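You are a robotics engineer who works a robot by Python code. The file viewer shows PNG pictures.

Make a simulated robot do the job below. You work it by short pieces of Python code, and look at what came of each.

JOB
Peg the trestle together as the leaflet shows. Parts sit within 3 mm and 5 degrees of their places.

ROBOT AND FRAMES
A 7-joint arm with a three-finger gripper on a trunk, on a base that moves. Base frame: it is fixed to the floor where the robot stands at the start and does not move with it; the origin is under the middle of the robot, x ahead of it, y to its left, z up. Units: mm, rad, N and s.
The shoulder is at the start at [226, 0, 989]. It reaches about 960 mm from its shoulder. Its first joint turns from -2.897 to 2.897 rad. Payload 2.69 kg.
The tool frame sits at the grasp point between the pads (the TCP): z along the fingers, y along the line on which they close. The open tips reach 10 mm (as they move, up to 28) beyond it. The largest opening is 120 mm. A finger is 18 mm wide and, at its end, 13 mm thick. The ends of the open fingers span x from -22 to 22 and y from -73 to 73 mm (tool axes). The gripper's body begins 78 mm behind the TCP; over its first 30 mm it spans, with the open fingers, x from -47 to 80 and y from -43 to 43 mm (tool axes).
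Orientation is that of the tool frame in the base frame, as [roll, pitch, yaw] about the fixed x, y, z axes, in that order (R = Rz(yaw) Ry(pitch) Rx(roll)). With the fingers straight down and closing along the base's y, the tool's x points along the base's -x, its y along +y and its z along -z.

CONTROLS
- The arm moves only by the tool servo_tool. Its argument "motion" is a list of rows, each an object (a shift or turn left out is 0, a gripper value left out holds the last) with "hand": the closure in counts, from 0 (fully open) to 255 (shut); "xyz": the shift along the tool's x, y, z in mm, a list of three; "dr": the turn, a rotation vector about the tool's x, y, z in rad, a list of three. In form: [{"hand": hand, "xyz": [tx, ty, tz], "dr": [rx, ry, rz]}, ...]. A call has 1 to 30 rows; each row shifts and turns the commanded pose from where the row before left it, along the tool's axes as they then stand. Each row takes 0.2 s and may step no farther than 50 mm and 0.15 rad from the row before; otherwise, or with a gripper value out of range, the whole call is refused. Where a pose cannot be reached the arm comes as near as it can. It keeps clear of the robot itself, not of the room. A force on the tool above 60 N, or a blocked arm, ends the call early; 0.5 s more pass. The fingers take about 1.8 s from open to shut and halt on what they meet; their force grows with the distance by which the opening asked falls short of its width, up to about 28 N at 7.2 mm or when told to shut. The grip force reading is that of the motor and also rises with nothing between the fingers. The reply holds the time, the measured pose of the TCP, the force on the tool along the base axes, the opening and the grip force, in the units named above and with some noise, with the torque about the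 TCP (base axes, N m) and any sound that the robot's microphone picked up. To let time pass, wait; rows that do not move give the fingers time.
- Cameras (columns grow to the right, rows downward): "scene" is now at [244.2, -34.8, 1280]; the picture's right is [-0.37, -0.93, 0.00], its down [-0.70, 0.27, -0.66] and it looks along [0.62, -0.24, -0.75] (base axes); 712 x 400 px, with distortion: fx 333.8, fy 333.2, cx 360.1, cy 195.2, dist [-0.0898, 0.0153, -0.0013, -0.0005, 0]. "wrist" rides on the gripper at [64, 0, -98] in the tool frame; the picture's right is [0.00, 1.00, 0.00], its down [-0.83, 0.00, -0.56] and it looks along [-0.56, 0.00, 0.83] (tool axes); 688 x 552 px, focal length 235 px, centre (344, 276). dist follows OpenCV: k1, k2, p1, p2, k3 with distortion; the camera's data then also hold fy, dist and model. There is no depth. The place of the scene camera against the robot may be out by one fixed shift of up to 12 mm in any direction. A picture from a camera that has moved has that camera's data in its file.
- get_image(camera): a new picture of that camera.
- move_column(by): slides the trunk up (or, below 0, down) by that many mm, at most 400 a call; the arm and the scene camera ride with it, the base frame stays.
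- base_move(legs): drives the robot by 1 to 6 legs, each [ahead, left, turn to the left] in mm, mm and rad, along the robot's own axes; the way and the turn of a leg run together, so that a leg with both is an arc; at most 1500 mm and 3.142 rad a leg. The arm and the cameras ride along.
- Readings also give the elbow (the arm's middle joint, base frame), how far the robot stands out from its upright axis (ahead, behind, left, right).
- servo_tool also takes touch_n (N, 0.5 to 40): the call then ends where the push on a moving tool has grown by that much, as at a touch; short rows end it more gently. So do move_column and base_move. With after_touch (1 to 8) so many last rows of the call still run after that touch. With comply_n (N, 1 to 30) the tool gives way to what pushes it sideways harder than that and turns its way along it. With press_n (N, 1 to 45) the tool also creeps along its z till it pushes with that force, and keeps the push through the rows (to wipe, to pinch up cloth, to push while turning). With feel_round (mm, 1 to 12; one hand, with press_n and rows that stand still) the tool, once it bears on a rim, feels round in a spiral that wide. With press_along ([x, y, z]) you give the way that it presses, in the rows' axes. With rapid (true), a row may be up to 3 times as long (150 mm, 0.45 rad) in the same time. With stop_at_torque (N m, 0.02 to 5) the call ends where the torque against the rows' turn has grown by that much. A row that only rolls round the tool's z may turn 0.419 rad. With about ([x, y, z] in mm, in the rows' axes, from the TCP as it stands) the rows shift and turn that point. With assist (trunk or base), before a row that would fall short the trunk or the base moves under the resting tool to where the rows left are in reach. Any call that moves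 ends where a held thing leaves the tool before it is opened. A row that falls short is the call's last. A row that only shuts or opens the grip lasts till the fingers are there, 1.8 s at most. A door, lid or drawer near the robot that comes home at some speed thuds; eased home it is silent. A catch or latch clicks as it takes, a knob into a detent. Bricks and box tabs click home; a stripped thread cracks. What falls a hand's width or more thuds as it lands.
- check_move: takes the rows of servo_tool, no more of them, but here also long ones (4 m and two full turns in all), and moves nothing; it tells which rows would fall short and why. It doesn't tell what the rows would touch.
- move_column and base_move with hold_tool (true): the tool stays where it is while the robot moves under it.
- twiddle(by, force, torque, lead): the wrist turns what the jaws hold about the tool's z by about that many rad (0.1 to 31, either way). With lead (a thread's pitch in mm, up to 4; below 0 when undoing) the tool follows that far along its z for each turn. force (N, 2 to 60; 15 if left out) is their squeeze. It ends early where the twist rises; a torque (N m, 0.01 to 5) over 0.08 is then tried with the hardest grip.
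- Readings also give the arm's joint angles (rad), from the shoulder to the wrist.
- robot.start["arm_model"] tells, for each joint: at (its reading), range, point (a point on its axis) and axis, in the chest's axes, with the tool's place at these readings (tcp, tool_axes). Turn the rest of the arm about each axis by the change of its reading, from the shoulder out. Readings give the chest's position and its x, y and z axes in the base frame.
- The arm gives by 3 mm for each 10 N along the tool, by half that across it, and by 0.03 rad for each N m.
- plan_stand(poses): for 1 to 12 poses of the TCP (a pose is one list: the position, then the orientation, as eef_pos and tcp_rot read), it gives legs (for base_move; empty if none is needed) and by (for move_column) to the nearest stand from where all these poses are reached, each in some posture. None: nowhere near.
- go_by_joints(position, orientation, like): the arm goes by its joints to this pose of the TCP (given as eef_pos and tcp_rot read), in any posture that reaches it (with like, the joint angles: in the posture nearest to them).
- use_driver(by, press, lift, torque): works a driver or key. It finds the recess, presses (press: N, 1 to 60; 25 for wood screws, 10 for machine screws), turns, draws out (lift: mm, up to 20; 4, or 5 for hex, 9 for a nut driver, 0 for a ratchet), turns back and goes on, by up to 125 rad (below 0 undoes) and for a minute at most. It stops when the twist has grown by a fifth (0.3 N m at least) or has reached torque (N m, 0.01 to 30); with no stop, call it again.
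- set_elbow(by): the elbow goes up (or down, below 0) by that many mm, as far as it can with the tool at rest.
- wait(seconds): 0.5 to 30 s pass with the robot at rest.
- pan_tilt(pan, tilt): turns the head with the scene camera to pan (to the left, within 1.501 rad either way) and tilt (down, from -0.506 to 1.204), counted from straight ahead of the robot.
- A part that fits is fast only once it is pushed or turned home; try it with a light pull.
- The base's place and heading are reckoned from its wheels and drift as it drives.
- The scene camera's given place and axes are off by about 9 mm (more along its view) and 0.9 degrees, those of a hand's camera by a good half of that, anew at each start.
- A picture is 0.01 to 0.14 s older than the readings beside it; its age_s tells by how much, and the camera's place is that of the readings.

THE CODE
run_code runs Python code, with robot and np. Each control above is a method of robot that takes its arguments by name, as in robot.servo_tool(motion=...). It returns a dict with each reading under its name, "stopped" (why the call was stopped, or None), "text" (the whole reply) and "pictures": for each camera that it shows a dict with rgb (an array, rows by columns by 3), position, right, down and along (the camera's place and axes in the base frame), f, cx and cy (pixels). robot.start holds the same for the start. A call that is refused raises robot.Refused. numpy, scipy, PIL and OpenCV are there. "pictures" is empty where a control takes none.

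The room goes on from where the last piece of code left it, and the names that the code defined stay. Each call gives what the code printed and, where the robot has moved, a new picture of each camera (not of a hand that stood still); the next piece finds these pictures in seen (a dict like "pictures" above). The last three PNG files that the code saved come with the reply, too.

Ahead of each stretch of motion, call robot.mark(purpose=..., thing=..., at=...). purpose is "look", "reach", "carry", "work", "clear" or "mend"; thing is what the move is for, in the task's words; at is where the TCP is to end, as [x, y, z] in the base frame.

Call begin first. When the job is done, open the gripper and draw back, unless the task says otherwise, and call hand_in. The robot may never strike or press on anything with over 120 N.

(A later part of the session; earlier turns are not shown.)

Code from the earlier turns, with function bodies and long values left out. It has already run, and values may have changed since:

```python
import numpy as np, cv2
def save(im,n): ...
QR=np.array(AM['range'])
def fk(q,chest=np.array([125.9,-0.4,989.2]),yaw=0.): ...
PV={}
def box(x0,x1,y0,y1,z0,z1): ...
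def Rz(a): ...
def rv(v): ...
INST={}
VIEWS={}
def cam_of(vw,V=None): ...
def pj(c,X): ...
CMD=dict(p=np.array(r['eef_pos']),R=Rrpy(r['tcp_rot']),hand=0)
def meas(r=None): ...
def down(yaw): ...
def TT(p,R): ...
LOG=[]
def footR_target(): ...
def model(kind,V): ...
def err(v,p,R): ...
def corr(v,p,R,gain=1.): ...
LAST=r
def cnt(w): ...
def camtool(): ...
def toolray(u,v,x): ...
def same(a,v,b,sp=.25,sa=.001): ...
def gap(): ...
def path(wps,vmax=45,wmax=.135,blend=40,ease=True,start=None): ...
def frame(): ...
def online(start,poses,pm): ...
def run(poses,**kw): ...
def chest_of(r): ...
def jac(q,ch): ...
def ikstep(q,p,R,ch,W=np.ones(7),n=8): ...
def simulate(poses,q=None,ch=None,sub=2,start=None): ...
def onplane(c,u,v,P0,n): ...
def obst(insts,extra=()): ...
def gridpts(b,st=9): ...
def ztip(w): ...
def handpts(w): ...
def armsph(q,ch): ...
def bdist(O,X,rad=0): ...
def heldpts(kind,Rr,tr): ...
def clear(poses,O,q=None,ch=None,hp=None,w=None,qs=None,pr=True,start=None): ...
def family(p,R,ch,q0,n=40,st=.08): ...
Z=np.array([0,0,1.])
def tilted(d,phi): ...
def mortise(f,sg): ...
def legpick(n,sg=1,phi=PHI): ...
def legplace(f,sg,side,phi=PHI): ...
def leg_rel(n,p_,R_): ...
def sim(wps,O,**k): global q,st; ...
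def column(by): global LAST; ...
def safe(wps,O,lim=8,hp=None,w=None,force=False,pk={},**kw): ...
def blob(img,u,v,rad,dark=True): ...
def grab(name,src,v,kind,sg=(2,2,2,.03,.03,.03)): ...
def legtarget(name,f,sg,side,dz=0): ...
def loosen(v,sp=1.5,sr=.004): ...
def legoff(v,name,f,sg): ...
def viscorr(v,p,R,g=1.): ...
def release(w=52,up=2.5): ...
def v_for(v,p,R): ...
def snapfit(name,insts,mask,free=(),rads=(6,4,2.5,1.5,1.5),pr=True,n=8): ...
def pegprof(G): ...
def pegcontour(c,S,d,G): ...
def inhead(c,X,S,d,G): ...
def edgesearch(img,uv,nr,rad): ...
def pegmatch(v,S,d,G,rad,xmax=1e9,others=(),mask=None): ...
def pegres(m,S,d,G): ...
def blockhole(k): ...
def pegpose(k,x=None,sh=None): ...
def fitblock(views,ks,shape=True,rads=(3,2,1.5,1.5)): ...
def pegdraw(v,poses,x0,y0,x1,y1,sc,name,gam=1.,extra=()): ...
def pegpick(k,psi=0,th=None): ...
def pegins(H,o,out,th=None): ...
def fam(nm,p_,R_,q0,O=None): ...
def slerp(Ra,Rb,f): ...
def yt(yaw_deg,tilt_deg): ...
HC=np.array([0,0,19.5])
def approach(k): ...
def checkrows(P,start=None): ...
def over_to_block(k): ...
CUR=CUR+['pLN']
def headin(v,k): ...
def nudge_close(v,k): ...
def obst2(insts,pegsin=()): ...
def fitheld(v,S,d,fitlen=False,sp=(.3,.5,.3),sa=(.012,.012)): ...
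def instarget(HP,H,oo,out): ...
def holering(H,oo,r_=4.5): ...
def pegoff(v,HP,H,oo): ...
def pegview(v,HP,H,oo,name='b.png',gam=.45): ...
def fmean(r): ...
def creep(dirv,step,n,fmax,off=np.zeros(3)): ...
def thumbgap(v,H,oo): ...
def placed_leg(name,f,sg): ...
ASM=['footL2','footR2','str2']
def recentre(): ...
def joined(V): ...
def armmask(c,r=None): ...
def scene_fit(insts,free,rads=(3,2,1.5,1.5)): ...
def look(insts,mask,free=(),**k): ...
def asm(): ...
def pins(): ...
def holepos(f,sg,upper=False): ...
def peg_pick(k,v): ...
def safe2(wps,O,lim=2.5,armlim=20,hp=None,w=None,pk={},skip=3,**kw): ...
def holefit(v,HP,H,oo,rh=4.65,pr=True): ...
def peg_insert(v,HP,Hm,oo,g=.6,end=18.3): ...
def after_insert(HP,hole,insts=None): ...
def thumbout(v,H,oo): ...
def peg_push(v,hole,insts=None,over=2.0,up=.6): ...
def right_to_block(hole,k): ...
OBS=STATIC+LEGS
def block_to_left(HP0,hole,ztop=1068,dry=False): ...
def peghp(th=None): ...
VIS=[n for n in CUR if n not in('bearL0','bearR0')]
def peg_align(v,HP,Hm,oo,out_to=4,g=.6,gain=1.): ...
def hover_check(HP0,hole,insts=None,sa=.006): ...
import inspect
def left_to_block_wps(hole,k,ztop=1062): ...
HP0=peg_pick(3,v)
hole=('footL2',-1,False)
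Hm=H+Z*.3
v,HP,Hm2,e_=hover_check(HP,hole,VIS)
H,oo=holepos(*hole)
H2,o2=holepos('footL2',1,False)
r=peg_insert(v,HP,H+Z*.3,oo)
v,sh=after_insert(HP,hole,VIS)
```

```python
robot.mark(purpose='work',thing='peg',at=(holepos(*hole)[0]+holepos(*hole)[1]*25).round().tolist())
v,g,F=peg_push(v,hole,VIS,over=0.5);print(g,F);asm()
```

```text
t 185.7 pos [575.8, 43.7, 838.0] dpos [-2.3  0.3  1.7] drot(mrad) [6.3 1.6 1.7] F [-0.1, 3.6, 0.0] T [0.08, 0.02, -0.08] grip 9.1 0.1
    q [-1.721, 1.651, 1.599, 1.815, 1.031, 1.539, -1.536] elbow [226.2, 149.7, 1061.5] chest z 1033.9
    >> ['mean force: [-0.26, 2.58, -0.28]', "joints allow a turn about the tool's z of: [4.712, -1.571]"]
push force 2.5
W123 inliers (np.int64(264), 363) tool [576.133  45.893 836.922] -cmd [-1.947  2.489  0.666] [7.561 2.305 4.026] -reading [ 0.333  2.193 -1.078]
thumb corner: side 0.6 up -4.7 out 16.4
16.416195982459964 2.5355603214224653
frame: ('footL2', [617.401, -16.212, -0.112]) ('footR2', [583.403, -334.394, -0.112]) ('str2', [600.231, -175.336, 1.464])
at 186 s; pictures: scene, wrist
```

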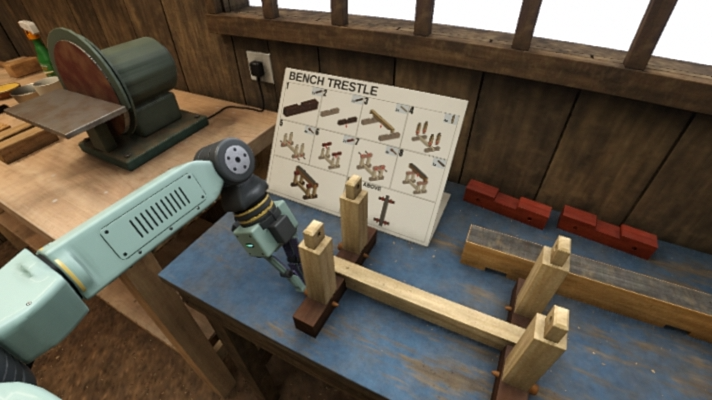

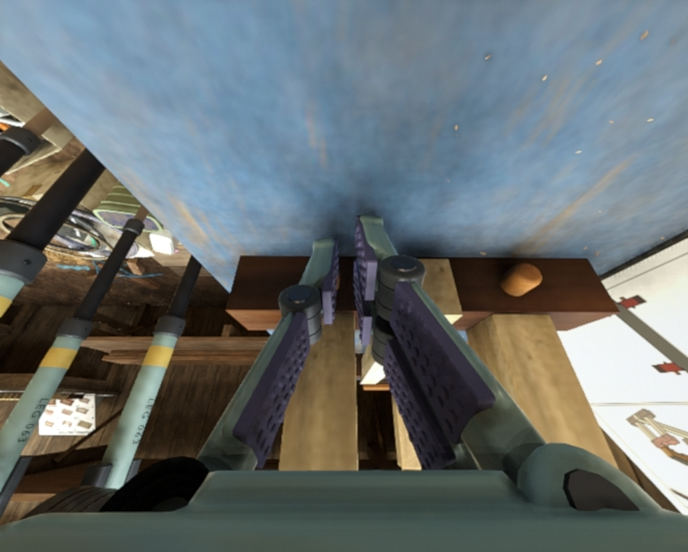

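```python
ch=chest_of(LAST);q=np.array(LAST['joint angles']);p,R,pts,ax=fk(q,ch)
print('shoulder',pts[1],'tcp-wrist',np.linalg.norm(p-pts[5]),R.T@(pts[5]-p),R.T@(pts[6]-p))
ds=[(q4,np.linalg.norm(fk(np.array([0,0,0,q4,0,0,0.]),ch)[2][5]-pts[1])) for q4 in np.arange(0.035,2.57,.2)];print(np.round(ds,2).tolist())
def gR(yaw,lean):
    return down(yaw)@rv(np.array([0,lean,0]))
wl=R.T@(pts[5]-p)
for n in('bearL0','bearR0'):
    x,y,a=PV[n];zt=INST[n][1](PV)[1][2]
    for yaw in(a,):
      for lean in np.radians([-30,-20,-10,0,10,20,30]):
        R_=gR(yaw,lean);tip=np.array([x,y,zt+6]);p_=tip-R_[:,2]*26
        print(n,round(np.degrees(lean)),R_[:,2].round(2),p_.round(),[round(np.linalg.norm(p_+R_@wl-pts[1]-[dx,0,0])) for dx in(0,30,60)])
```

```text
shoulder [ 244.3 -210.7 1033.9] tcp-wrist 235.4000140154364 [  -0.022    0.006 -235.4  ] [  -0.001   -0.033 -165.4  ]
[[0.04, 721.25], [0.24, 723.43], [0.44, 718.39], [0.64, 706.16], [0.84, 686.88], [1.03, 660.73], [1.24, 627.99], [1.44, 588.97], [1.64, 544.06], [1.84, 493.72], [2.04, 438.45], [2.24, 378.79], [2.44, 315.35]]
bearL0 -30 [ 0.11  0.49 -0.87] [ 929. -313.  827.] [693, 665, 636]
bearL0 -20 [ 0.08  0.33 -0.94] [ 930. -309.  829.] [691, 662, 633]
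bearL0 -10 [ 0.04  0.17 -0.98] [ 931. -305.  830.] [691, 662, 633]
bearL0 0 [ 0.  0. -1.] [ 932. -300.  831.] [695, 665, 635]
bearL0 10 [-0.04 -0.17 -0.98] [ 933. -296.  830.] [700, 671, 641]
bearL0 20 [-0.08 -0.33 -0.94] [ 934. -292.  829.] [709, 679, 649]
bearL0 30 [-0.11 -0.49 -0.87] [ 935. -288.  827.] [719, 689, 659]
bearR0 -30 [ 0.1   0.49 -0.87] [ 909. -530.  827.] [775, 750, 726]
bearR0 -20 [ 0.07  0.34 -0.94] [ 910. -526.  829.] [760, 735, 709]
bearR0 -10 [ 0.03  0.17 -0.98] [ 911. -521.  831.] [747, 720, 694]
bearR0 0 [ 0.  0. -1.] [ 912. -517.  831.] [735, 708, 681]
bearR0 10 [-0.03 -0.17 -0.98] [ 913. -512.  831.] [726, 698, 670]
bearR0 20 [-0.07 -0.34 -0.94] [ 914. -508.  829.] [720, 691, 663]
bearR0 30 [-0.1  -0.49 -0.87] [ 915. -504.  827.] [716, 687, 658]
at 186 s; pictures: none, as the robot has not moved
```

```python
def HPn(th): d=np.array([-np.sin(th),0,np.cos(th)]);return HC+d*8.5,d
def marg(q): m=np.minimum(q-QR[:,0],QR[:,1]-q);return m.min(),m.argmin()+1
qblk=np.array([0.838,1.955,2.058,1.817,1.974,1.883,-2.459]);qL=np.array([-1.72,1.65,1.6,1.8,1.03,1.54,-1.54])
qs_=[np.array(l['r']['joint angles']) for l in LOG if 'joint angles' in l['r']];ps_=[l['cmd'][0] for l in LOG]
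for a,b in list(zip(ps_,qs_))[-32:]: print(a.round(),b.round(2))
```

```text
[ 625. -420.  839.] [-0.2   1.86  1.76  1.87  1.36  1.8   0.05]
[ 625. -414.  840.] [-0.21  1.87  1.76  1.87  1.36  1.8   0.06]
[ 626. -408.  840.] [-0.23  1.87  1.76  1.88  1.37  1.79  0.06]
[ 626. -406.  840.] [-0.23  1.87  1.76  1.88  1.37  1.8   0.07]
[ 626. -404.  840.] [-0.24  1.87  1.76  1.89  1.37  1.79  0.06]
[ 626. -402.  840.] [-0.24  1.87  1.76  1.9   1.37  1.79  0.07]
[ 627. -400.  840.] [-0.25  1.87  1.76  1.9   1.37  1.79  0.07]
[ 627. -398.  840.] [-0.25  1.87  1.76  1.9   1.37  1.79  0.07]
[ 627. -396.  840.] [-0.26  1.88  1.76  1.91  1.37  1.79  0.07]
[ 627. -394.  840.] [-0.26  1.88  1.76  1.91  1.37  1.79  0.07]
[ 627. -393.  840.] [-0.27  1.88  1.76  1.91  1.37  1.78  0.08]
[ 417. -654.  902.] [ 0.64  1.96  1.82  2.08  1.88  1.99 -2.51]
[ 437. -656.  870.] [ 0.67  1.93  1.96  2.07  2.    1.99 -2.56]
[ 437. -656.  870.] [ 0.68  1.93  1.96  2.07  2.    2.   -2.56]
[ 517. -417.  839.] [-0.18  1.86  1.7   2.13  1.26  1.78 -0.27]
[ 521. -382.  840.] [-0.3   1.87  1.68  2.22  1.28  1.76 -0.22]
[ 509. -380.  840.] [-0.3   1.87  1.67  2.25  1.27  1.76 -0.26]
[ 413. -690.  902.] [ 0.71  1.96  1.86  1.96  1.89  1.96 -2.45]
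[ 434. -693.  870.] [ 0.74  1.92  1.97  1.94  2.    1.96 -2.5 ]
[ 435. -693.  869.] [ 0.74  1.92  1.98  1.94  2.    1.96 -2.5 ]
[685.  66. 839.] [-1.42  1.63  1.6   1.42  1.03  1.6  -1.48]
[688.  64. 837.] [-1.42  1.63  1.6   1.42  1.03  1.6  -1.48]
[685.  33. 838.] [-1.43  1.64  1.6   1.52  1.02  1.55 -1.56]
[696.  33. 839.] [-1.39  1.64  1.6   1.48  1.02  1.56 -1.55]
[696.  31. 839.] [-1.4   1.64  1.6   1.48  1.02  1.55 -1.55]
[ 409. -726.  902.] [ 0.8   2.    1.94  1.82  1.86  1.88 -2.41]
[ 429. -729.  870.] [ 0.84  1.95  2.05  1.82  1.97  1.88 -2.46]
[ 431. -728.  871.] [ 0.84  1.96  2.06  1.82  1.97  1.88 -2.46]
[567.  79. 838.] [-1.75  1.64  1.59  1.74  1.04  1.59 -1.46]
[568.  74. 837.] [-1.75  1.64  1.59  1.76  1.04  1.58 -1.47]
[567.  43. 836.] [-1.76  1.65  1.59  1.85  1.03  1.54 -1.54]
[578.  43. 836.] [-1.72  1.65  1.6   1.82  1.03  1.54 -1.54]
at 186 s; pictures: none, as the robot has not moved
```

```python
def bestpost(p,R,ch,q0,O=None):
    F=family(p,R,ch,q0)
    if not F: return None
    m=[marg(x) for x in F];i=int(np.argmax([x[0] for x in m]));return len(F),round(m[i][0],2),'j%d'%m[i][1],F[i].round(2).tolist(),fk(F[i],ch)[2][3].round().tolist()
qR=np.array([-0.2,1.86,1.76,1.87,1.36,1.8,0.05])
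for dx in(0,45):
    c_=ch+[dx,0,0];print('dx',dx)
    for thd in(62,66):
        th=np.radians(thd)
        for k in(4,7): print('  pick',thd,k,bestpost(*pegpick(k,0,th),c_,qblk))
        for hl,q0 in((('footR2',1,True),qR),(('footR2',-1,True),qR),(('footL2',1,True),qL),(('footL2',-1,True),qL)):
            H,oo=holepos(*hl)
            for out in(16,):
                print('  ',thd,hl,out,bestpost(*instarget(HPn(th),H,oo,out),c_,q0))
```

```text
dx 0
  pick 62 4 (6, np.float64(0.11), 'j2', [0.57, 2.05, 2.03, 2.17, 1.99, 1.86, -2.59], [501.0, -414.0, 1186.0])
  pick 62 7 (12, np.float64(0.19), 'j6', [0.78, 1.97, 2.07, 1.8, 2.01, 1.82, -2.41], [465.0, -470.0, 1157.0])
   62 ('footR2', 1, True) 16 (2, np.float64(0.03), 'j2', [-0.31, 2.13, 1.56, 1.76, 1.14, 1.95, 0.27], [545.0, -152.0, 1226.0])
   62 ('footR2', -1, True) 16 (2, np.float64(0.04), 'j6', [-0.38, 2.12, 1.35, 2.09, 0.96, 1.96, -0.07], [539.0, -131.0, 1227.0])
   62 ('footL2', 1, True) 16 (16, np.float64(0.26), 'j6', [-1.39, 1.88, 1.46, 1.39, 0.79, 1.74, -1.58], [340.0, 120.0, 1146.0])
   62 ('footL2', -1, True) 16 (15, np.float64(0.27), 'j2', [-1.74, 1.89, 1.38, 1.72, 0.73, 1.72, -1.56], [220.0, 130.0, 1154.0])
  pick 66 4 (6, np.float64(0.1), 'j6', [0.62, 2.04, 2.08, 2.17, 2.02, 1.91, -2.62], [494.0, -427.0, 1181.0])
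  pick 66 7 (11, np.float64(0.17), 'j2', [0.84, 1.99, 2.16, 1.79, 2.0, 1.82, -2.45], [448.0, -480.0, 1164.0])
   66 ('footR2', 1, True) 16 (3, np.float64(0.06), 'j6', [-0.35, 2.08, 1.48, 1.78, 1.16, 1.95, 0.26], [550.0, -135.0, 1212.0])
   66 ('footR2', -1, True) 16 (4, np.float64(0.06), 'j2', [-0.43, 2.11, 1.31, 2.11, 0.96, 1.92, -0.05], [536.0, -114.0, 1226.0])
   66 ('footL2', 1, True) 16 (16, np.float64(0.26), 'j2', [-1.4, 1.9, 1.46, 1.43, 0.83, 1.72, -1.6], [338.0, 117.0, 1155.0])
   66 ('footL2', -1, True) 16 (14, np.float64(0.27), 'j6', [-1.74, 1.87, 1.34, 1.75, 0.8, 1.74, -1.6], [219.0, 131.0, 1149.0])
dx 45
  pick 62 4 (5, np.float64(0.1), 'j2', [0.69, 2.06, 2.04, 2.17, 1.89, 1.9, -2.67], [520.0, -442.0, 1189.0])
  pick 62 7 (10, np.float64(0.16), 'j6', [0.88, 1.98, 2.09, 1.79, 1.93, 1.85, -2.47], [481.0, -489.0, 1162.0])
   62 ('footR2', 1, True) 16 (2, np.float64(0.02), 'j6', [-0.33, 2.1, 1.46, 1.89, 1.1, 1.99, 0.13], [593.0, -144.0, 1218.0])
   62 ('footR2', -1, True) 16 (2, np.float64(0.04), 'j2', [-0.35, 2.13, 1.29, 2.18, 0.87, 1.94, -0.2], [583.0, -138.0, 1232.0])
   62 ('footL2', 1, True) 16 (16, np.float64(0.28), 'j2', [-1.53, 1.89, 1.43, 1.54, 0.76, 1.72, -1.59], [339.0, 128.0, 1150.0])
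   62 ('footL2', -1, True) 16 (14, np.float64(0.27), 'j2', [-1.88, 1.89, 1.35, 1.82, 0.71, 1.73, -1.53], [220.0, 123.0, 1155.0])
  pick 66 4 (5, np.float64(0.08), 'j2', [0.77, 2.08, 2.12, 2.17, 1.89, 1.91, -2.72], [501.0, -456.0, 1195.0])
  pick 66 7 (10, np.float64(0.15), 'j6', [0.94, 2.01, 2.18, 1.79, 1.92, 1.85, -2.51], [464.0, -498.0, 1168.0])
   66 ('footR2', 1, True) 16 (3, np.float64(0.06), 'j6', [-0.38, 2.09, 1.42, 1.91, 1.09, 1.94, 0.14], [590.0, -128.0, 1217.0])
   66 ('footR2', -1, True) 16 (3, np.float64(0.07), 'j6', [-0.39, 2.07, 1.23, 2.2, 0.89, 1.94, -0.21], [590.0, -123.0, 1215.0])
   66 ('footL2', 1, True) 16 (15, np.float64(0.28), 'j6', [-1.53, 1.87, 1.39, 1.58, 0.84, 1.73, -1.64], [339.0, 129.0, 1147.0])
   66 ('footL2', -1, True) 16 (14, np.float64(0.27), 'j6', [-1.88, 1.87, 1.3, 1.86, 0.78, 1.74, -1.58], [219.0, 125.0, 1150.0])
at 186 s; pictures: none, as the robot has not moved
```

```python
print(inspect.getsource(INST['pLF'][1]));print(CUR,VIS,ASM,[k for k in PV if not k.startswith('v_')])
vs=scene_fit(CUR,ASM);c=cam_of(VIEWS[vs]);im=cv2.resize(VIEWS[vs]['p']['rgb'],None,fx=2,fy=2,interpolation=cv2.INTER_CUBIC);im=(255*(im/255.)**.7).astype(np.uint8)
def dots(im,c,X,sc,col,x0=0,y0=0):
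    for q in pj(c,np.array(X,float)):
        if abs(q).max()<3000: cv2.circle(im,(int((q[0]-x0+.5)*sc*8-4),int((q[1]-y0+.5)*sc*8-4)),8,col,-1,cv2.LINE_AA,3)
Wl=lambda a,b,z:np.array([980,-378,0.])+Rz(-.105)@np.array([a,b,z])
dots(im,c,[Wl(0,b,800) for b in np.arange(-400,800,10)],2,(0,255,0));dots(im,c,[Wl(-45,b,1100) for b in np.arange(-400,800,10)],2,(255,0,0));dots(im,c,[Wl(0,b,1100) for b in np.arange(-400,800,10)],2,(0,255,255))
for s_ in armsph(np.array(LAST['joint angles']),chest_of(LAST))[-5:]:
    n=s_[:3]-c['position'];n/=np.linalg.norm(n);a=np.cross(n,Z);a/=np.linalg.norm(a);b=np.cross(n,a)
    dots(im,c,[s_[:3]+s_[3]*(np.cos(t)*a+np.sin(t)*b) for t in np.arange(0,6.28,.15)],2,(255,255,0))
save(im,'a.png')
```

```text
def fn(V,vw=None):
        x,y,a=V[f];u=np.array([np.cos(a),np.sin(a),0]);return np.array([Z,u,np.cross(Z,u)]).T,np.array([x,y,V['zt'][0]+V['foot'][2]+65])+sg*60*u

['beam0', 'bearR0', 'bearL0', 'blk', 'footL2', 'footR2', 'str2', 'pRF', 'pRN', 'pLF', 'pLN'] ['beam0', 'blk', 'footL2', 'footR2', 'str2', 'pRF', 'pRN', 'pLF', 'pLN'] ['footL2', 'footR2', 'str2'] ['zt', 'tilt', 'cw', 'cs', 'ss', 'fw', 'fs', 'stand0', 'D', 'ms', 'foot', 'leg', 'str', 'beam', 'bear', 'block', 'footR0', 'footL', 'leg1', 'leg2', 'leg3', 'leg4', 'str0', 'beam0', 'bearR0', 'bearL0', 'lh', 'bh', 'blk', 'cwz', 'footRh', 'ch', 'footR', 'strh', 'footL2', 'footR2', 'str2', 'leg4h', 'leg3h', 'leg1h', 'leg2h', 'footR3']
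at 186 s; pictures: a.png
```

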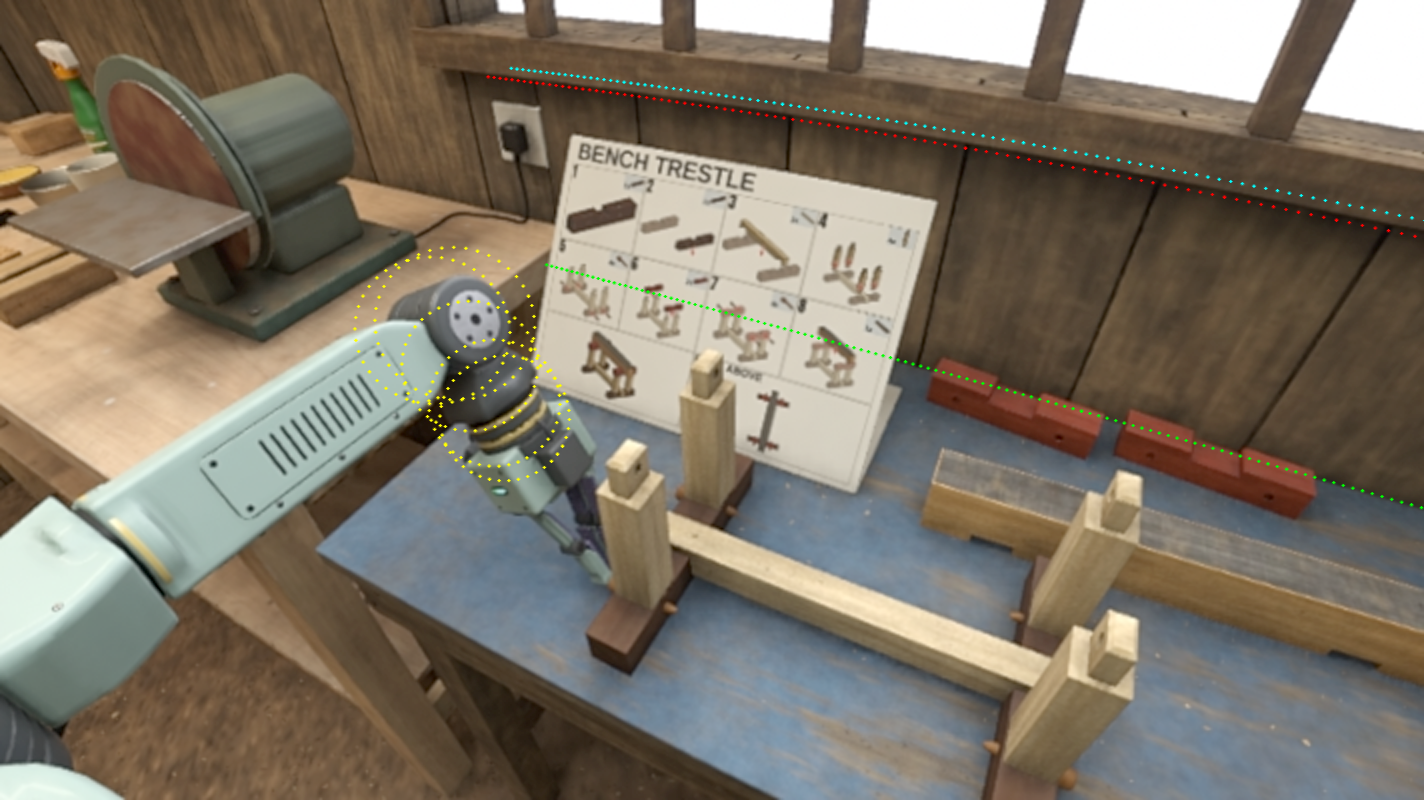

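```python
def rect_wall(vn,a,b0=-700,b1=600,z0=700,z1=1300,st=1.):
    c=cam_of(VIEWS[vn]);B,Zz=np.meshgrid(np.arange(b1,b0,-st),np.arange(z1,z0,-st));X=np.array([980,-378,0.])+np.stack([np.full(B.size,a),B.ravel(),Zz.ravel()],1)@Rz(-.105).T
    uv=pj(c,X).astype(np.float32);Xc=(X-c['position'])@c['R'];bad=(Xc[:,2]<30)|(np.hypot(Xc[:,0],Xc[:,1])/np.maximum(Xc[:,2],1)>2.0);uv[bad]=-10
    im=cv2.remap(VIEWS[vn]['p']['rgb'],uv[:,0].reshape(B.shape),uv[:,1].reshape(B.shape),cv2.INTER_CUBIC);return (255*(im/255.)**.55).astype(np.uint8)
cand=[]
for k,w in VIEWS.items():
    c=cam_of(w);X=np.array([Wl(0,b,z) for b in np.arange(-300,300,50) for z in np.arange(850,1200,50)]);uv=pj(c,X);Xc=(X-c['position'])@c['R']
    h,w_=w['p']['rgb'].shape[:2];n=((uv[:,0]>0)&(uv[:,0]<w_)&(uv[:,1]>0)&(uv[:,1]<h)&(Xc[:,2]>30)).sum()
    if n>5: cand.append((k,int(n),c['position'].round().tolist()))
print(cand)
```

```text
[('S0', 46, [248.0, -42.0, 1267.0]), ('W0', 48, [250.0, -421.0, 1119.0]), ('S1', 72, [277.0, -184.0, 1282.0]), ('W1', 48, [266.0, -635.0, 1120.0]), ('W2', 36, [437.0, -472.0, 1042.0]), ('S2', 72, [277.0, -184.0, 1281.0]), ('W3', 24, [505.0, -471.0, 976.0]), ('W4', 12, [512.0, -475.0, 924.0]), ('W5', 12, [511.0, -475.0, 924.0]), ('W6', 36, [525.0, -330.0, 1038.0]), ('S6', 72, [278.0, -184.0, 1282.0]), ('W7', 12, [528.0, -331.0, 938.0]), ('W8', 12, [522.0, -333.0, 925.0]), ('W9', 12, [524.0, -333.0, 924.0]), ('W10', 30, [822.0, -528.0, 1035.0]), ('S10', 72, [277.0, -184.0, 1281.0]), ('W11', 10, [823.0, -530.0, 927.0]), ('W12', 10, [823.0, -530.0, 927.0]), ('S13', 72, [277.0, -184.0, 1282.0]), ('S16', 72, [277.0, -184.0, 1282.0]), ('W17', 7, [796.0, -727.0, 1028.0]), ('W19', 35, [654.0, -210.0, 956.0]), ('W20', 32, [655.0, -211.0, 913.0]), ('W23', 21, [535.0, -197.0, 957.0]), ('W24',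 21, [536.0, -197.0, 913.0]), ('W27', 76, [686.0, 109.0, 971.0]), ('W28', 75, [687.0, 107.0, 928.0]), ('W31', 64, [568.0, 119.0, 972.0]), ('W32', 63, [567.0, 117.0, 929.0]), ('W36', 12, [389.0, -613.0, 1003.0]), ('W37', 20, [628.0, -545.0, 926.0]), ('S37', 75, [277.0, -184.0, 1326.0]), ('W38', 15, [628.0, -533.0, 888.0]), ('W39', 14, [628.0, -522.0, 888.0]), ('W40', 13, [629.0, -517.0, 887.0]), ('W41', 11, [631.0, -496.0, 888.0]), ('W42', 13, [616.0, -517.0, 888.0]), ('W43', 10, [619.0, -496.0, 890.0]), ('W44', 10, [619.0, -494.0, 890.0]), ('S102', 75, [277.0, -184.0, 1328.0]), ('S109', 75, [277.0, -184.0, 1327.0]), ('W112', 61, [690.0, 165.0, 892.0]), ('W113', 61, [692.0, 163.0, 889.0]), ('W114', 57, [690.0, 132.0, 890.0]), ('W115', 60, [702.0, 132.0, 891.0]), ('W116', 59, [702.0, 131.0, 890.0]), ('W120', 54, [573.0, 178.0, 891.0]), ('W121', 52, [573.0, 173.0, 892.0]), ('W122', 48, [573.0, 141.0, 889.0]), ('W123', 49, [585.0, 142.0, 890.0]), ('S124', 75, [277.0, -184.0, 1327.0])]
at 186 s; pictures: none, as the robot has not moved
```

```python
ims=[rect_wall(k,0,b0=-600,b1=700,z0=780,z1=1200) for k in('S124','W0','W6','W10')]
for im,k in zip(ims,('S124','W0','W6','W10')): cv2.putText(im,k,(10,30),0,1,(255,255,0),2)
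save(np.vstack(ims),'a.png')
ims=[rect_wall(k,0,b0=-600,b1=700,z0=780,z1=1200) for k in('S0','W27','W19','W1')]
for im,k in zip(ims,('S0','W27','W19','W1')): cv2.putText(im,k,(10,30),0,1,(255,255,0),2)
save(np.vstack(ims),'b.png')
```

```text
at 186 s; pictures: a.png, b.png
```

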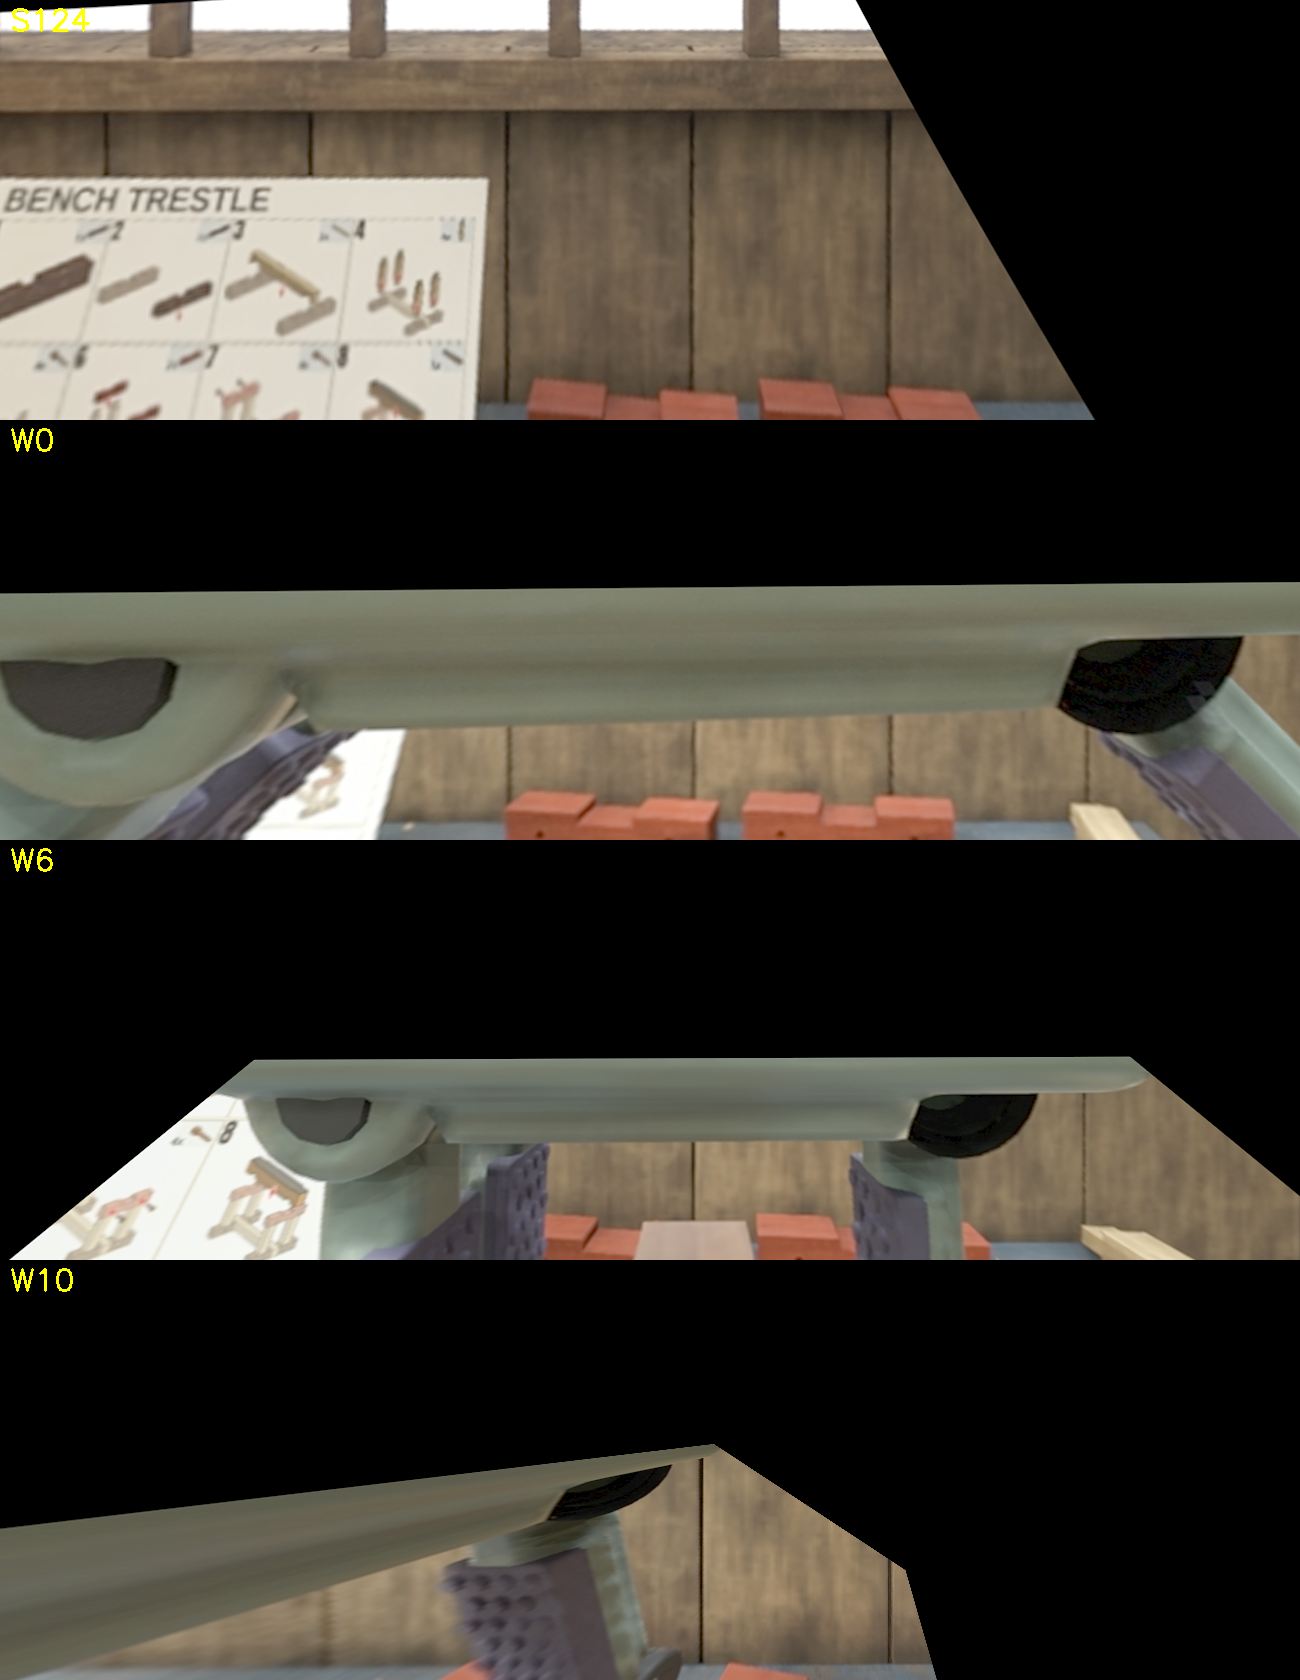

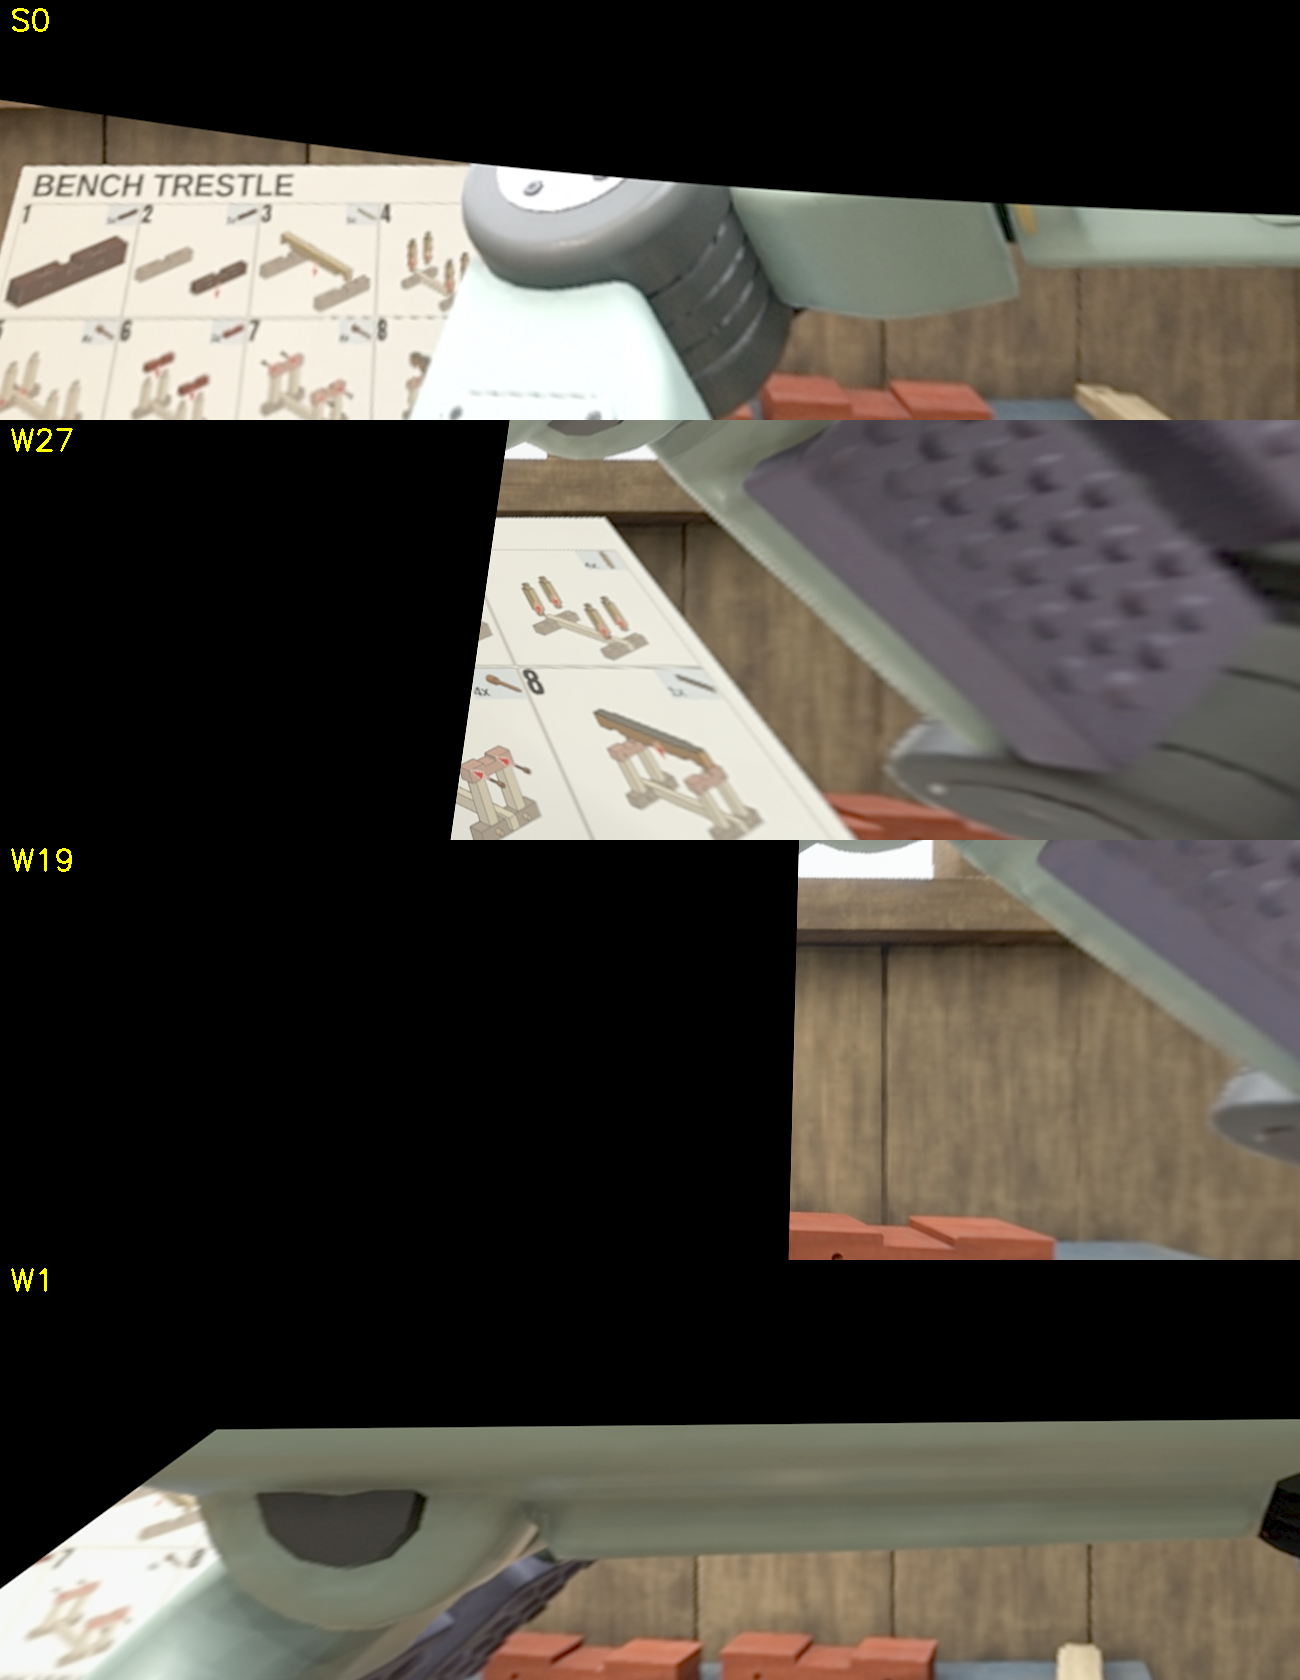

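```python
def cyl(c0,ax,r,l0,l1,n=20,m=5):
    a=np.cross(ax,[.3,.5,.81]);a/=np.linalg.norm(a);b=np.cross(ax,a)
    return np.array([c0+ax*l+r*(np.cos(t)*a+np.sin(t)*b) for l in np.linspace(l0,l1,m) for t in np.arange(n)*2*np.pi/n])
def wristpts(q,ch):
    p,R,pts,ax=fk(q,ch);wr=pts[5];f=pts[3]+ax[3]*((pts[1]-pts[3])@ax[3])-wr;f/=np.linalg.norm(f)
    return np.vstack([cyl(wr,ax[5],32,-48,48,m=2),cyl(wr,R[:,2],40,35,95,m=3),cyl(wr,f,46,35,150,m=3)])
def showwrist(vn,r,name,half=75,sc=7):
    c=cam_of(VIEWS[vn]);q=np.array(r['joint angles']);X=wristpts(q,chest_of(r));u=pj(c,fk(q,chest_of(r))[2][5][None])[0].astype(int);x0=max(u[0]-half,0);y0=max(u[1]-half+20,0)
    im=cv2.resize(np.ascontiguousarray(VIEWS[vn]['p']['rgb'][y0:y0+2*half,x0:x0+2*half]),None,fx=sc,fy=sc,interpolation=cv2.INTER_CUBIC);im=(255*(im/255.)**.7).astype(np.uint8)
    for sl,col in((slice(0,40),(255,255,0)),(slice(40,100),(0,255,0)),(slice(100,None),(255,0,0))):
        for dx in(0,.1): dots(im,c,X[sl]+dx,sc,col,x0,y0)
    p,R=meas(r);dots(im,c,handpts(r['grip_width'])[1]@R.T+p,sc,(0,255,255),x0,y0)
    save(im,name)
showwrist(vs,LAST,'a.png')
for k in('S10','S6','S37'):
    save(cv2.resize(VIEWS[k]['p']['rgb'],None,fx=1.5,fy=1.5,interpolation=cv2.INTER_CUBIC),k+'.png') if k=='S10' else None
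```

```text
at 186 s; pictures: a.png, S10.png
```

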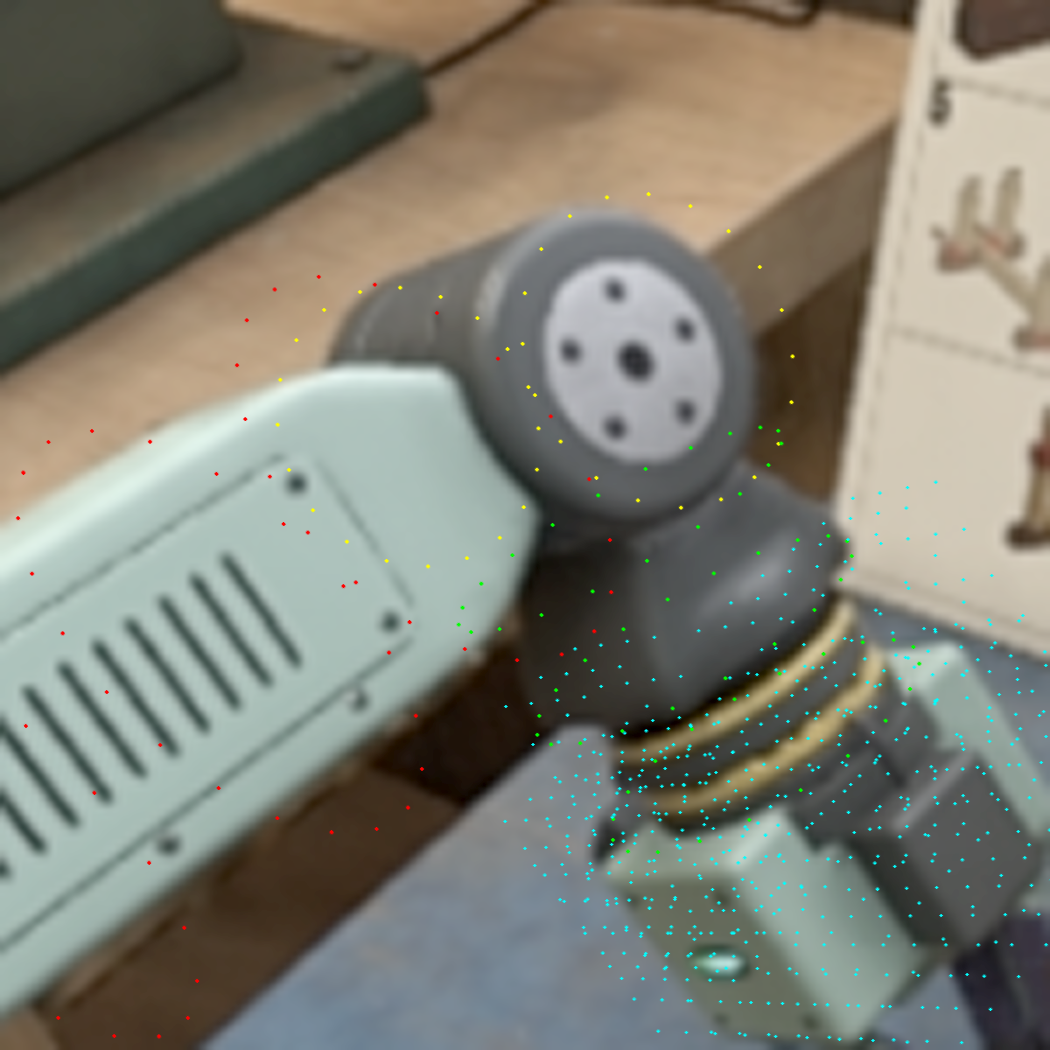

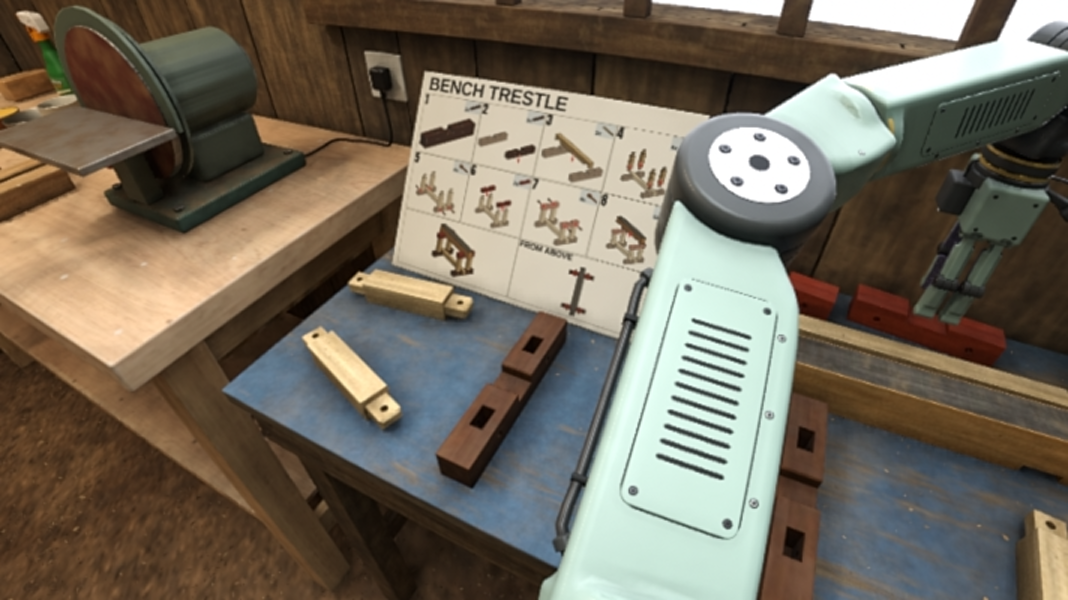

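```python
_obst0=globals().get('_obst0',obst)
def obst(insts,extra=()):
    O=[x for x in _obst0(insts,extra) if x[0]!='wall'];W=(Rz(-.105),np.array([980,-378,0.]))
    return O+[('wall',*W,box(6,200,-2000,2000,0,1150)),('sill',*W,box(-27,200,-2000,2000,1097,2000))]
def wclear(P,qs,O,ch=None):
    ch=chest_of(LAST) if ch is None else ch
    O=[x for x in O if x[0] in('wall','sill','leaflet')];return min((bdist(O,wristpts(q,ch))[:2]+(i,) for i,(q,e_) in enumerate(qs)),key=lambda x:x[0])
def beargrasp(n,flip,lean,back,up=0.,fw=0.):
    """lean>0: wrist toward +y of the bearer; back: wrist toward the robot"""
    Rw,tw=INST[n][1](PV);u=Rw[:,0];w_=Rw[:,1]   # w_ points to the robot
    R=rv(-u*back)@rv(w_*lean)@down(PV[n][2]+np.pi*flip)
    tip=tw+Z*(4+22*abs(np.sin(lean))+up)-u*np.tan(lean)*8-w_*np.tan(back)*8+w_*fw
    return tip-R[:,2]*ztip(40),R
print(ztip(40),ztip(60))
p,R=beargrasp('bearL0',0,.3,.09);print(p,R[:,2])
def bearplace(f,Rr,tr,turn,dz):
    x,y,a=PV[f];Rw=Rz(a+np.pi*turn);tw=np.array([x,y,PV['zt'][0]+PV['foot'][2]+130+dz]);R=Rw@Rr.T;return tw-R@tr,R
def nominal_rel(n,flip,lean):
    p,R=beargrasp(n,flip,lean,0);Rw,tw=INST[n][1](PV);return R.T@Rw,R.T@(tw-p)
def simchain(segs,q,start,O,hps):
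    for wps,hp in zip(segs,hps):
        P=path(wps,blend=60,vmax=49,wmax=.147,start=start);qs=simulate(P,q,start=start[:2]);
        OO=O if hp is None else [x for x in O if x[0]!=hp[0]]
        q,res=clear(P[1:],OO,qs=qs[1:],hp=None if hp is None else hp[1],pr=False,w=None if hp is None else 40)
        print('    n',len(P),{k:x for k,x in res.items() if k!='arm'},'wrist',wclear(P,qs,O),q.round(2));start=P[-1]
    return q,start
O=obst2(OBS,pins());H,oo=holepos(*hole);p0,R0=CMD['p'],CMD['R']
for flip,lean,turn in[(1,-.26,1),(1,0.,1),(0,-.26,1),(0,-.26,0),(0,0,1)]:
    print('flip',flip,'lean',lean,'turn',turn);n='bearL0'
    pg,Rg=beargrasp(n,flip,lean,.09);ph,Rh=beargrasp(n,flip,lean,.25,up=55,fw=8);Rr,tr=nominal_rel(n,flip,lean)
    ya=np.degrees(PV[n][2])+180*flip
    s1=[(p0+oo*25+Z*8,None),(p0+oo*35+Z*60,None),(np.r_[(p0+oo*25)[:2]+[10,0],1030],None),([680,-110,1065],yt(264+(ya-264)*.4,-8),cnt(60)),([800,-250,1000],slerp(yt(264+(ya-264)*.8,0),Rh,.4)),(ph,Rh)]
    s2=[(pg,Rg)]
    pp,Rp=bearplace('footL2',Rr,tr,(turn+flip)%2,40)
    s3=[(pg+[-8,0,12],None),(pg+[-70,-8,60],None),([770,-260,1045],slerp(Rg,Rp,.4)),(pp+[10,-20,25],slerp(Rg,Rp,.95)),(pp,Rp)]
    simchain([s1,s2,s3],LAST['joint angles'],(p0,R0,CMD['hand']),O,[None,None,(n,heldpts('bear',Rr,tr))])
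```

```text
27.851738494804344 26.657952007802386
[ 932.048 -294.511  835.862] [ 0.016 -0.307 -0.951]
flip 1 lean -0.26 turn 1
    n 21 {'fing': (17.0, 'pLF', 6), 'body': (29.7, 'leaflet', 14), 'jl': (0.0, 'j2', 9), 'ikerr': (-0.0, '', 0)} wrist (50.0, 'sill', 20) [-0.36  1.96  1.92  1.24  1.44  1.33 -2.22]
    n 6 {'fing': (3.5, 'table', 4), 'body': (26.0, 'wall', 4), 'jl': (0.27, 'j2', 0), 'ikerr': (-0.0, '', 0)} wrist (13.8, 'sill', 5) [-0.22  1.82  1.98  0.98  1.4   1.43 -2.06]
    n 17 {'fing': (29.6, 'table', 0), 'body': (52.1, 'wall', 0), 'held': (10.0, 'pLN', 15), 'jl': (0.0, 'j2', 4), 'ikerr': (-0.0, '', 0)} wrist (15.8, 'sill', 0) [-1.62  1.78  1.02  2.03  1.22  1.71 -0.42]
flip 1 lean 0.0 turn 1
    n 21 {'fing': (17.2, 'pLF', 6), 'body': (9.0, 'leaflet', 14), 'jl': (0.0, 'j2', 9), 'ikerr': (-0.0, '', 0)} wrist (45.9, 'sill', 20) [-0.48  1.91  1.83  1.23  1.28  1.22 -2.05]
    n 6 {'fing': (0.2, 'table', 4), 'body': (21.9, 'wall', 4), 'jl': (0.32, 'j2', 0), 'ikerr': (-0.0, '', 0)} wrist (12.7, 'sill', 3) [-0.33  1.78  1.89  0.96  1.24  1.36 -1.92]
    n 17 {'fing': (26.1, 'table', 0), 'body': (29.9, 'leaflet', 0), 'held': (10.0, 'pLN', 15), 'jl': (0.04, 'j2', 6), 'ikerr': (-0.0, '', 0)} wrist (13.0, 'sill', 0) [-1.49  1.89  1.15  1.87  1.13  1.85 -0.4 ]
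flip 0 lean -0.26 turn 1
    n 33 {'fing': (15.7, 'pLF', 8), 'body': (51.6, 'wall', 31), 'jl': (0.05, 'j6', 14), 'ikerr': (-0.0, '', 0)} wrist (50.2, 'sill', 32) [-0.4   1.72  1.57  1.24  1.78  1.57  0.93]
    n 6 {'fing': (0.2, 'table', 4), 'body': (26.0, 'wall', 4), 'jl': (0.4, 'j6', 2), 'ikerr': (-0.0, '', 0)} wrist (13.8, 'sill', 5) [-0.26  1.65  1.63  0.98  1.75  1.61  1.08]
    n 19 {'fing': (25.5, 'table', 0), 'body': (51.1, 'wall', 0), 'held': (10.0, 'pLN', 17), 'jl': (0.0, 'j6', 6), 'ikerr': (-0.0, '', 0)} wrist (15.6, 'sill', 0) [-1.35  2.03  1.34  1.68  1.    1.97 -0.34]
flip 0 lean -0.26 turn 0
    n 33 {'fing': (15.7, 'pLF', 8), 'body': (51.6, 'wall', 31), 'jl': (0.05, 'j6', 14), 'ikerr': (-0.0, '', 0)} wrist (50.2, 'sill', 32) [-0.4   1.72  1.57  1.24  1.78  1.57  0.93]
    n 6 {'fing': (0.2, 'table', 4), 'body': (26.0, 'wall', 4), 'jl': (0.4, 'j6', 2), 'ikerr': (-0.0, '', 0)} wrist (13.8, 'sill', 5) [-0.26  1.65  1.63  0.98  1.75  1.61  1.08]
    n 17 {'fing': (26.3, 'table', 0), 'body': (52.1, 'wall', 0), 'held': (10.0, 'pLN', 15), 'jl': (0.04, 'j6', 12), 'ikerr': (-0.0, '', 0)} wrist (15.7, 'sill', 0) [-1.47  1.56  0.87  2.03  1.37  1.97  2.65]
flip 0 lean 0 turn 1
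    n 33 {'fing': (15.8, 'pLF', 8), 'body': (46.2, 'wall', 31), 'jl': (0.06, 'j6', 13), 'ikerr': (-0.0, '', 0)} wrist (45.3, 'sill', 32) [-0.5   1.63  1.44  1.23  1.68  1.5   1.06]
    n 6 {'fing': (0.2, 'table', 4), 'body': (21.9, 'wall', 4), 'jl': (0.45, 'j6', 2), 'ikerr': (-0.0, '', 0)} wrist (11.9, 'sill', 4) [-0.35  1.58  1.49  0.96  1.64  1.56  1.2 ]
    n 19 {'fing': (25.4, 'table', 0), 'body': (47.0, 'wall', 0), 'held': (10.0, 'pLN', 17), 'jl': (0.04, 'j6', 13), 'ikerr': (-0.0, '', 0)} wrist (12.0, 'sill', 0) [-1.45  1.8   1.09  1.87  1.19  1.94 -0.44]
at 186 s; pictures: none, as the robot has not moved
```

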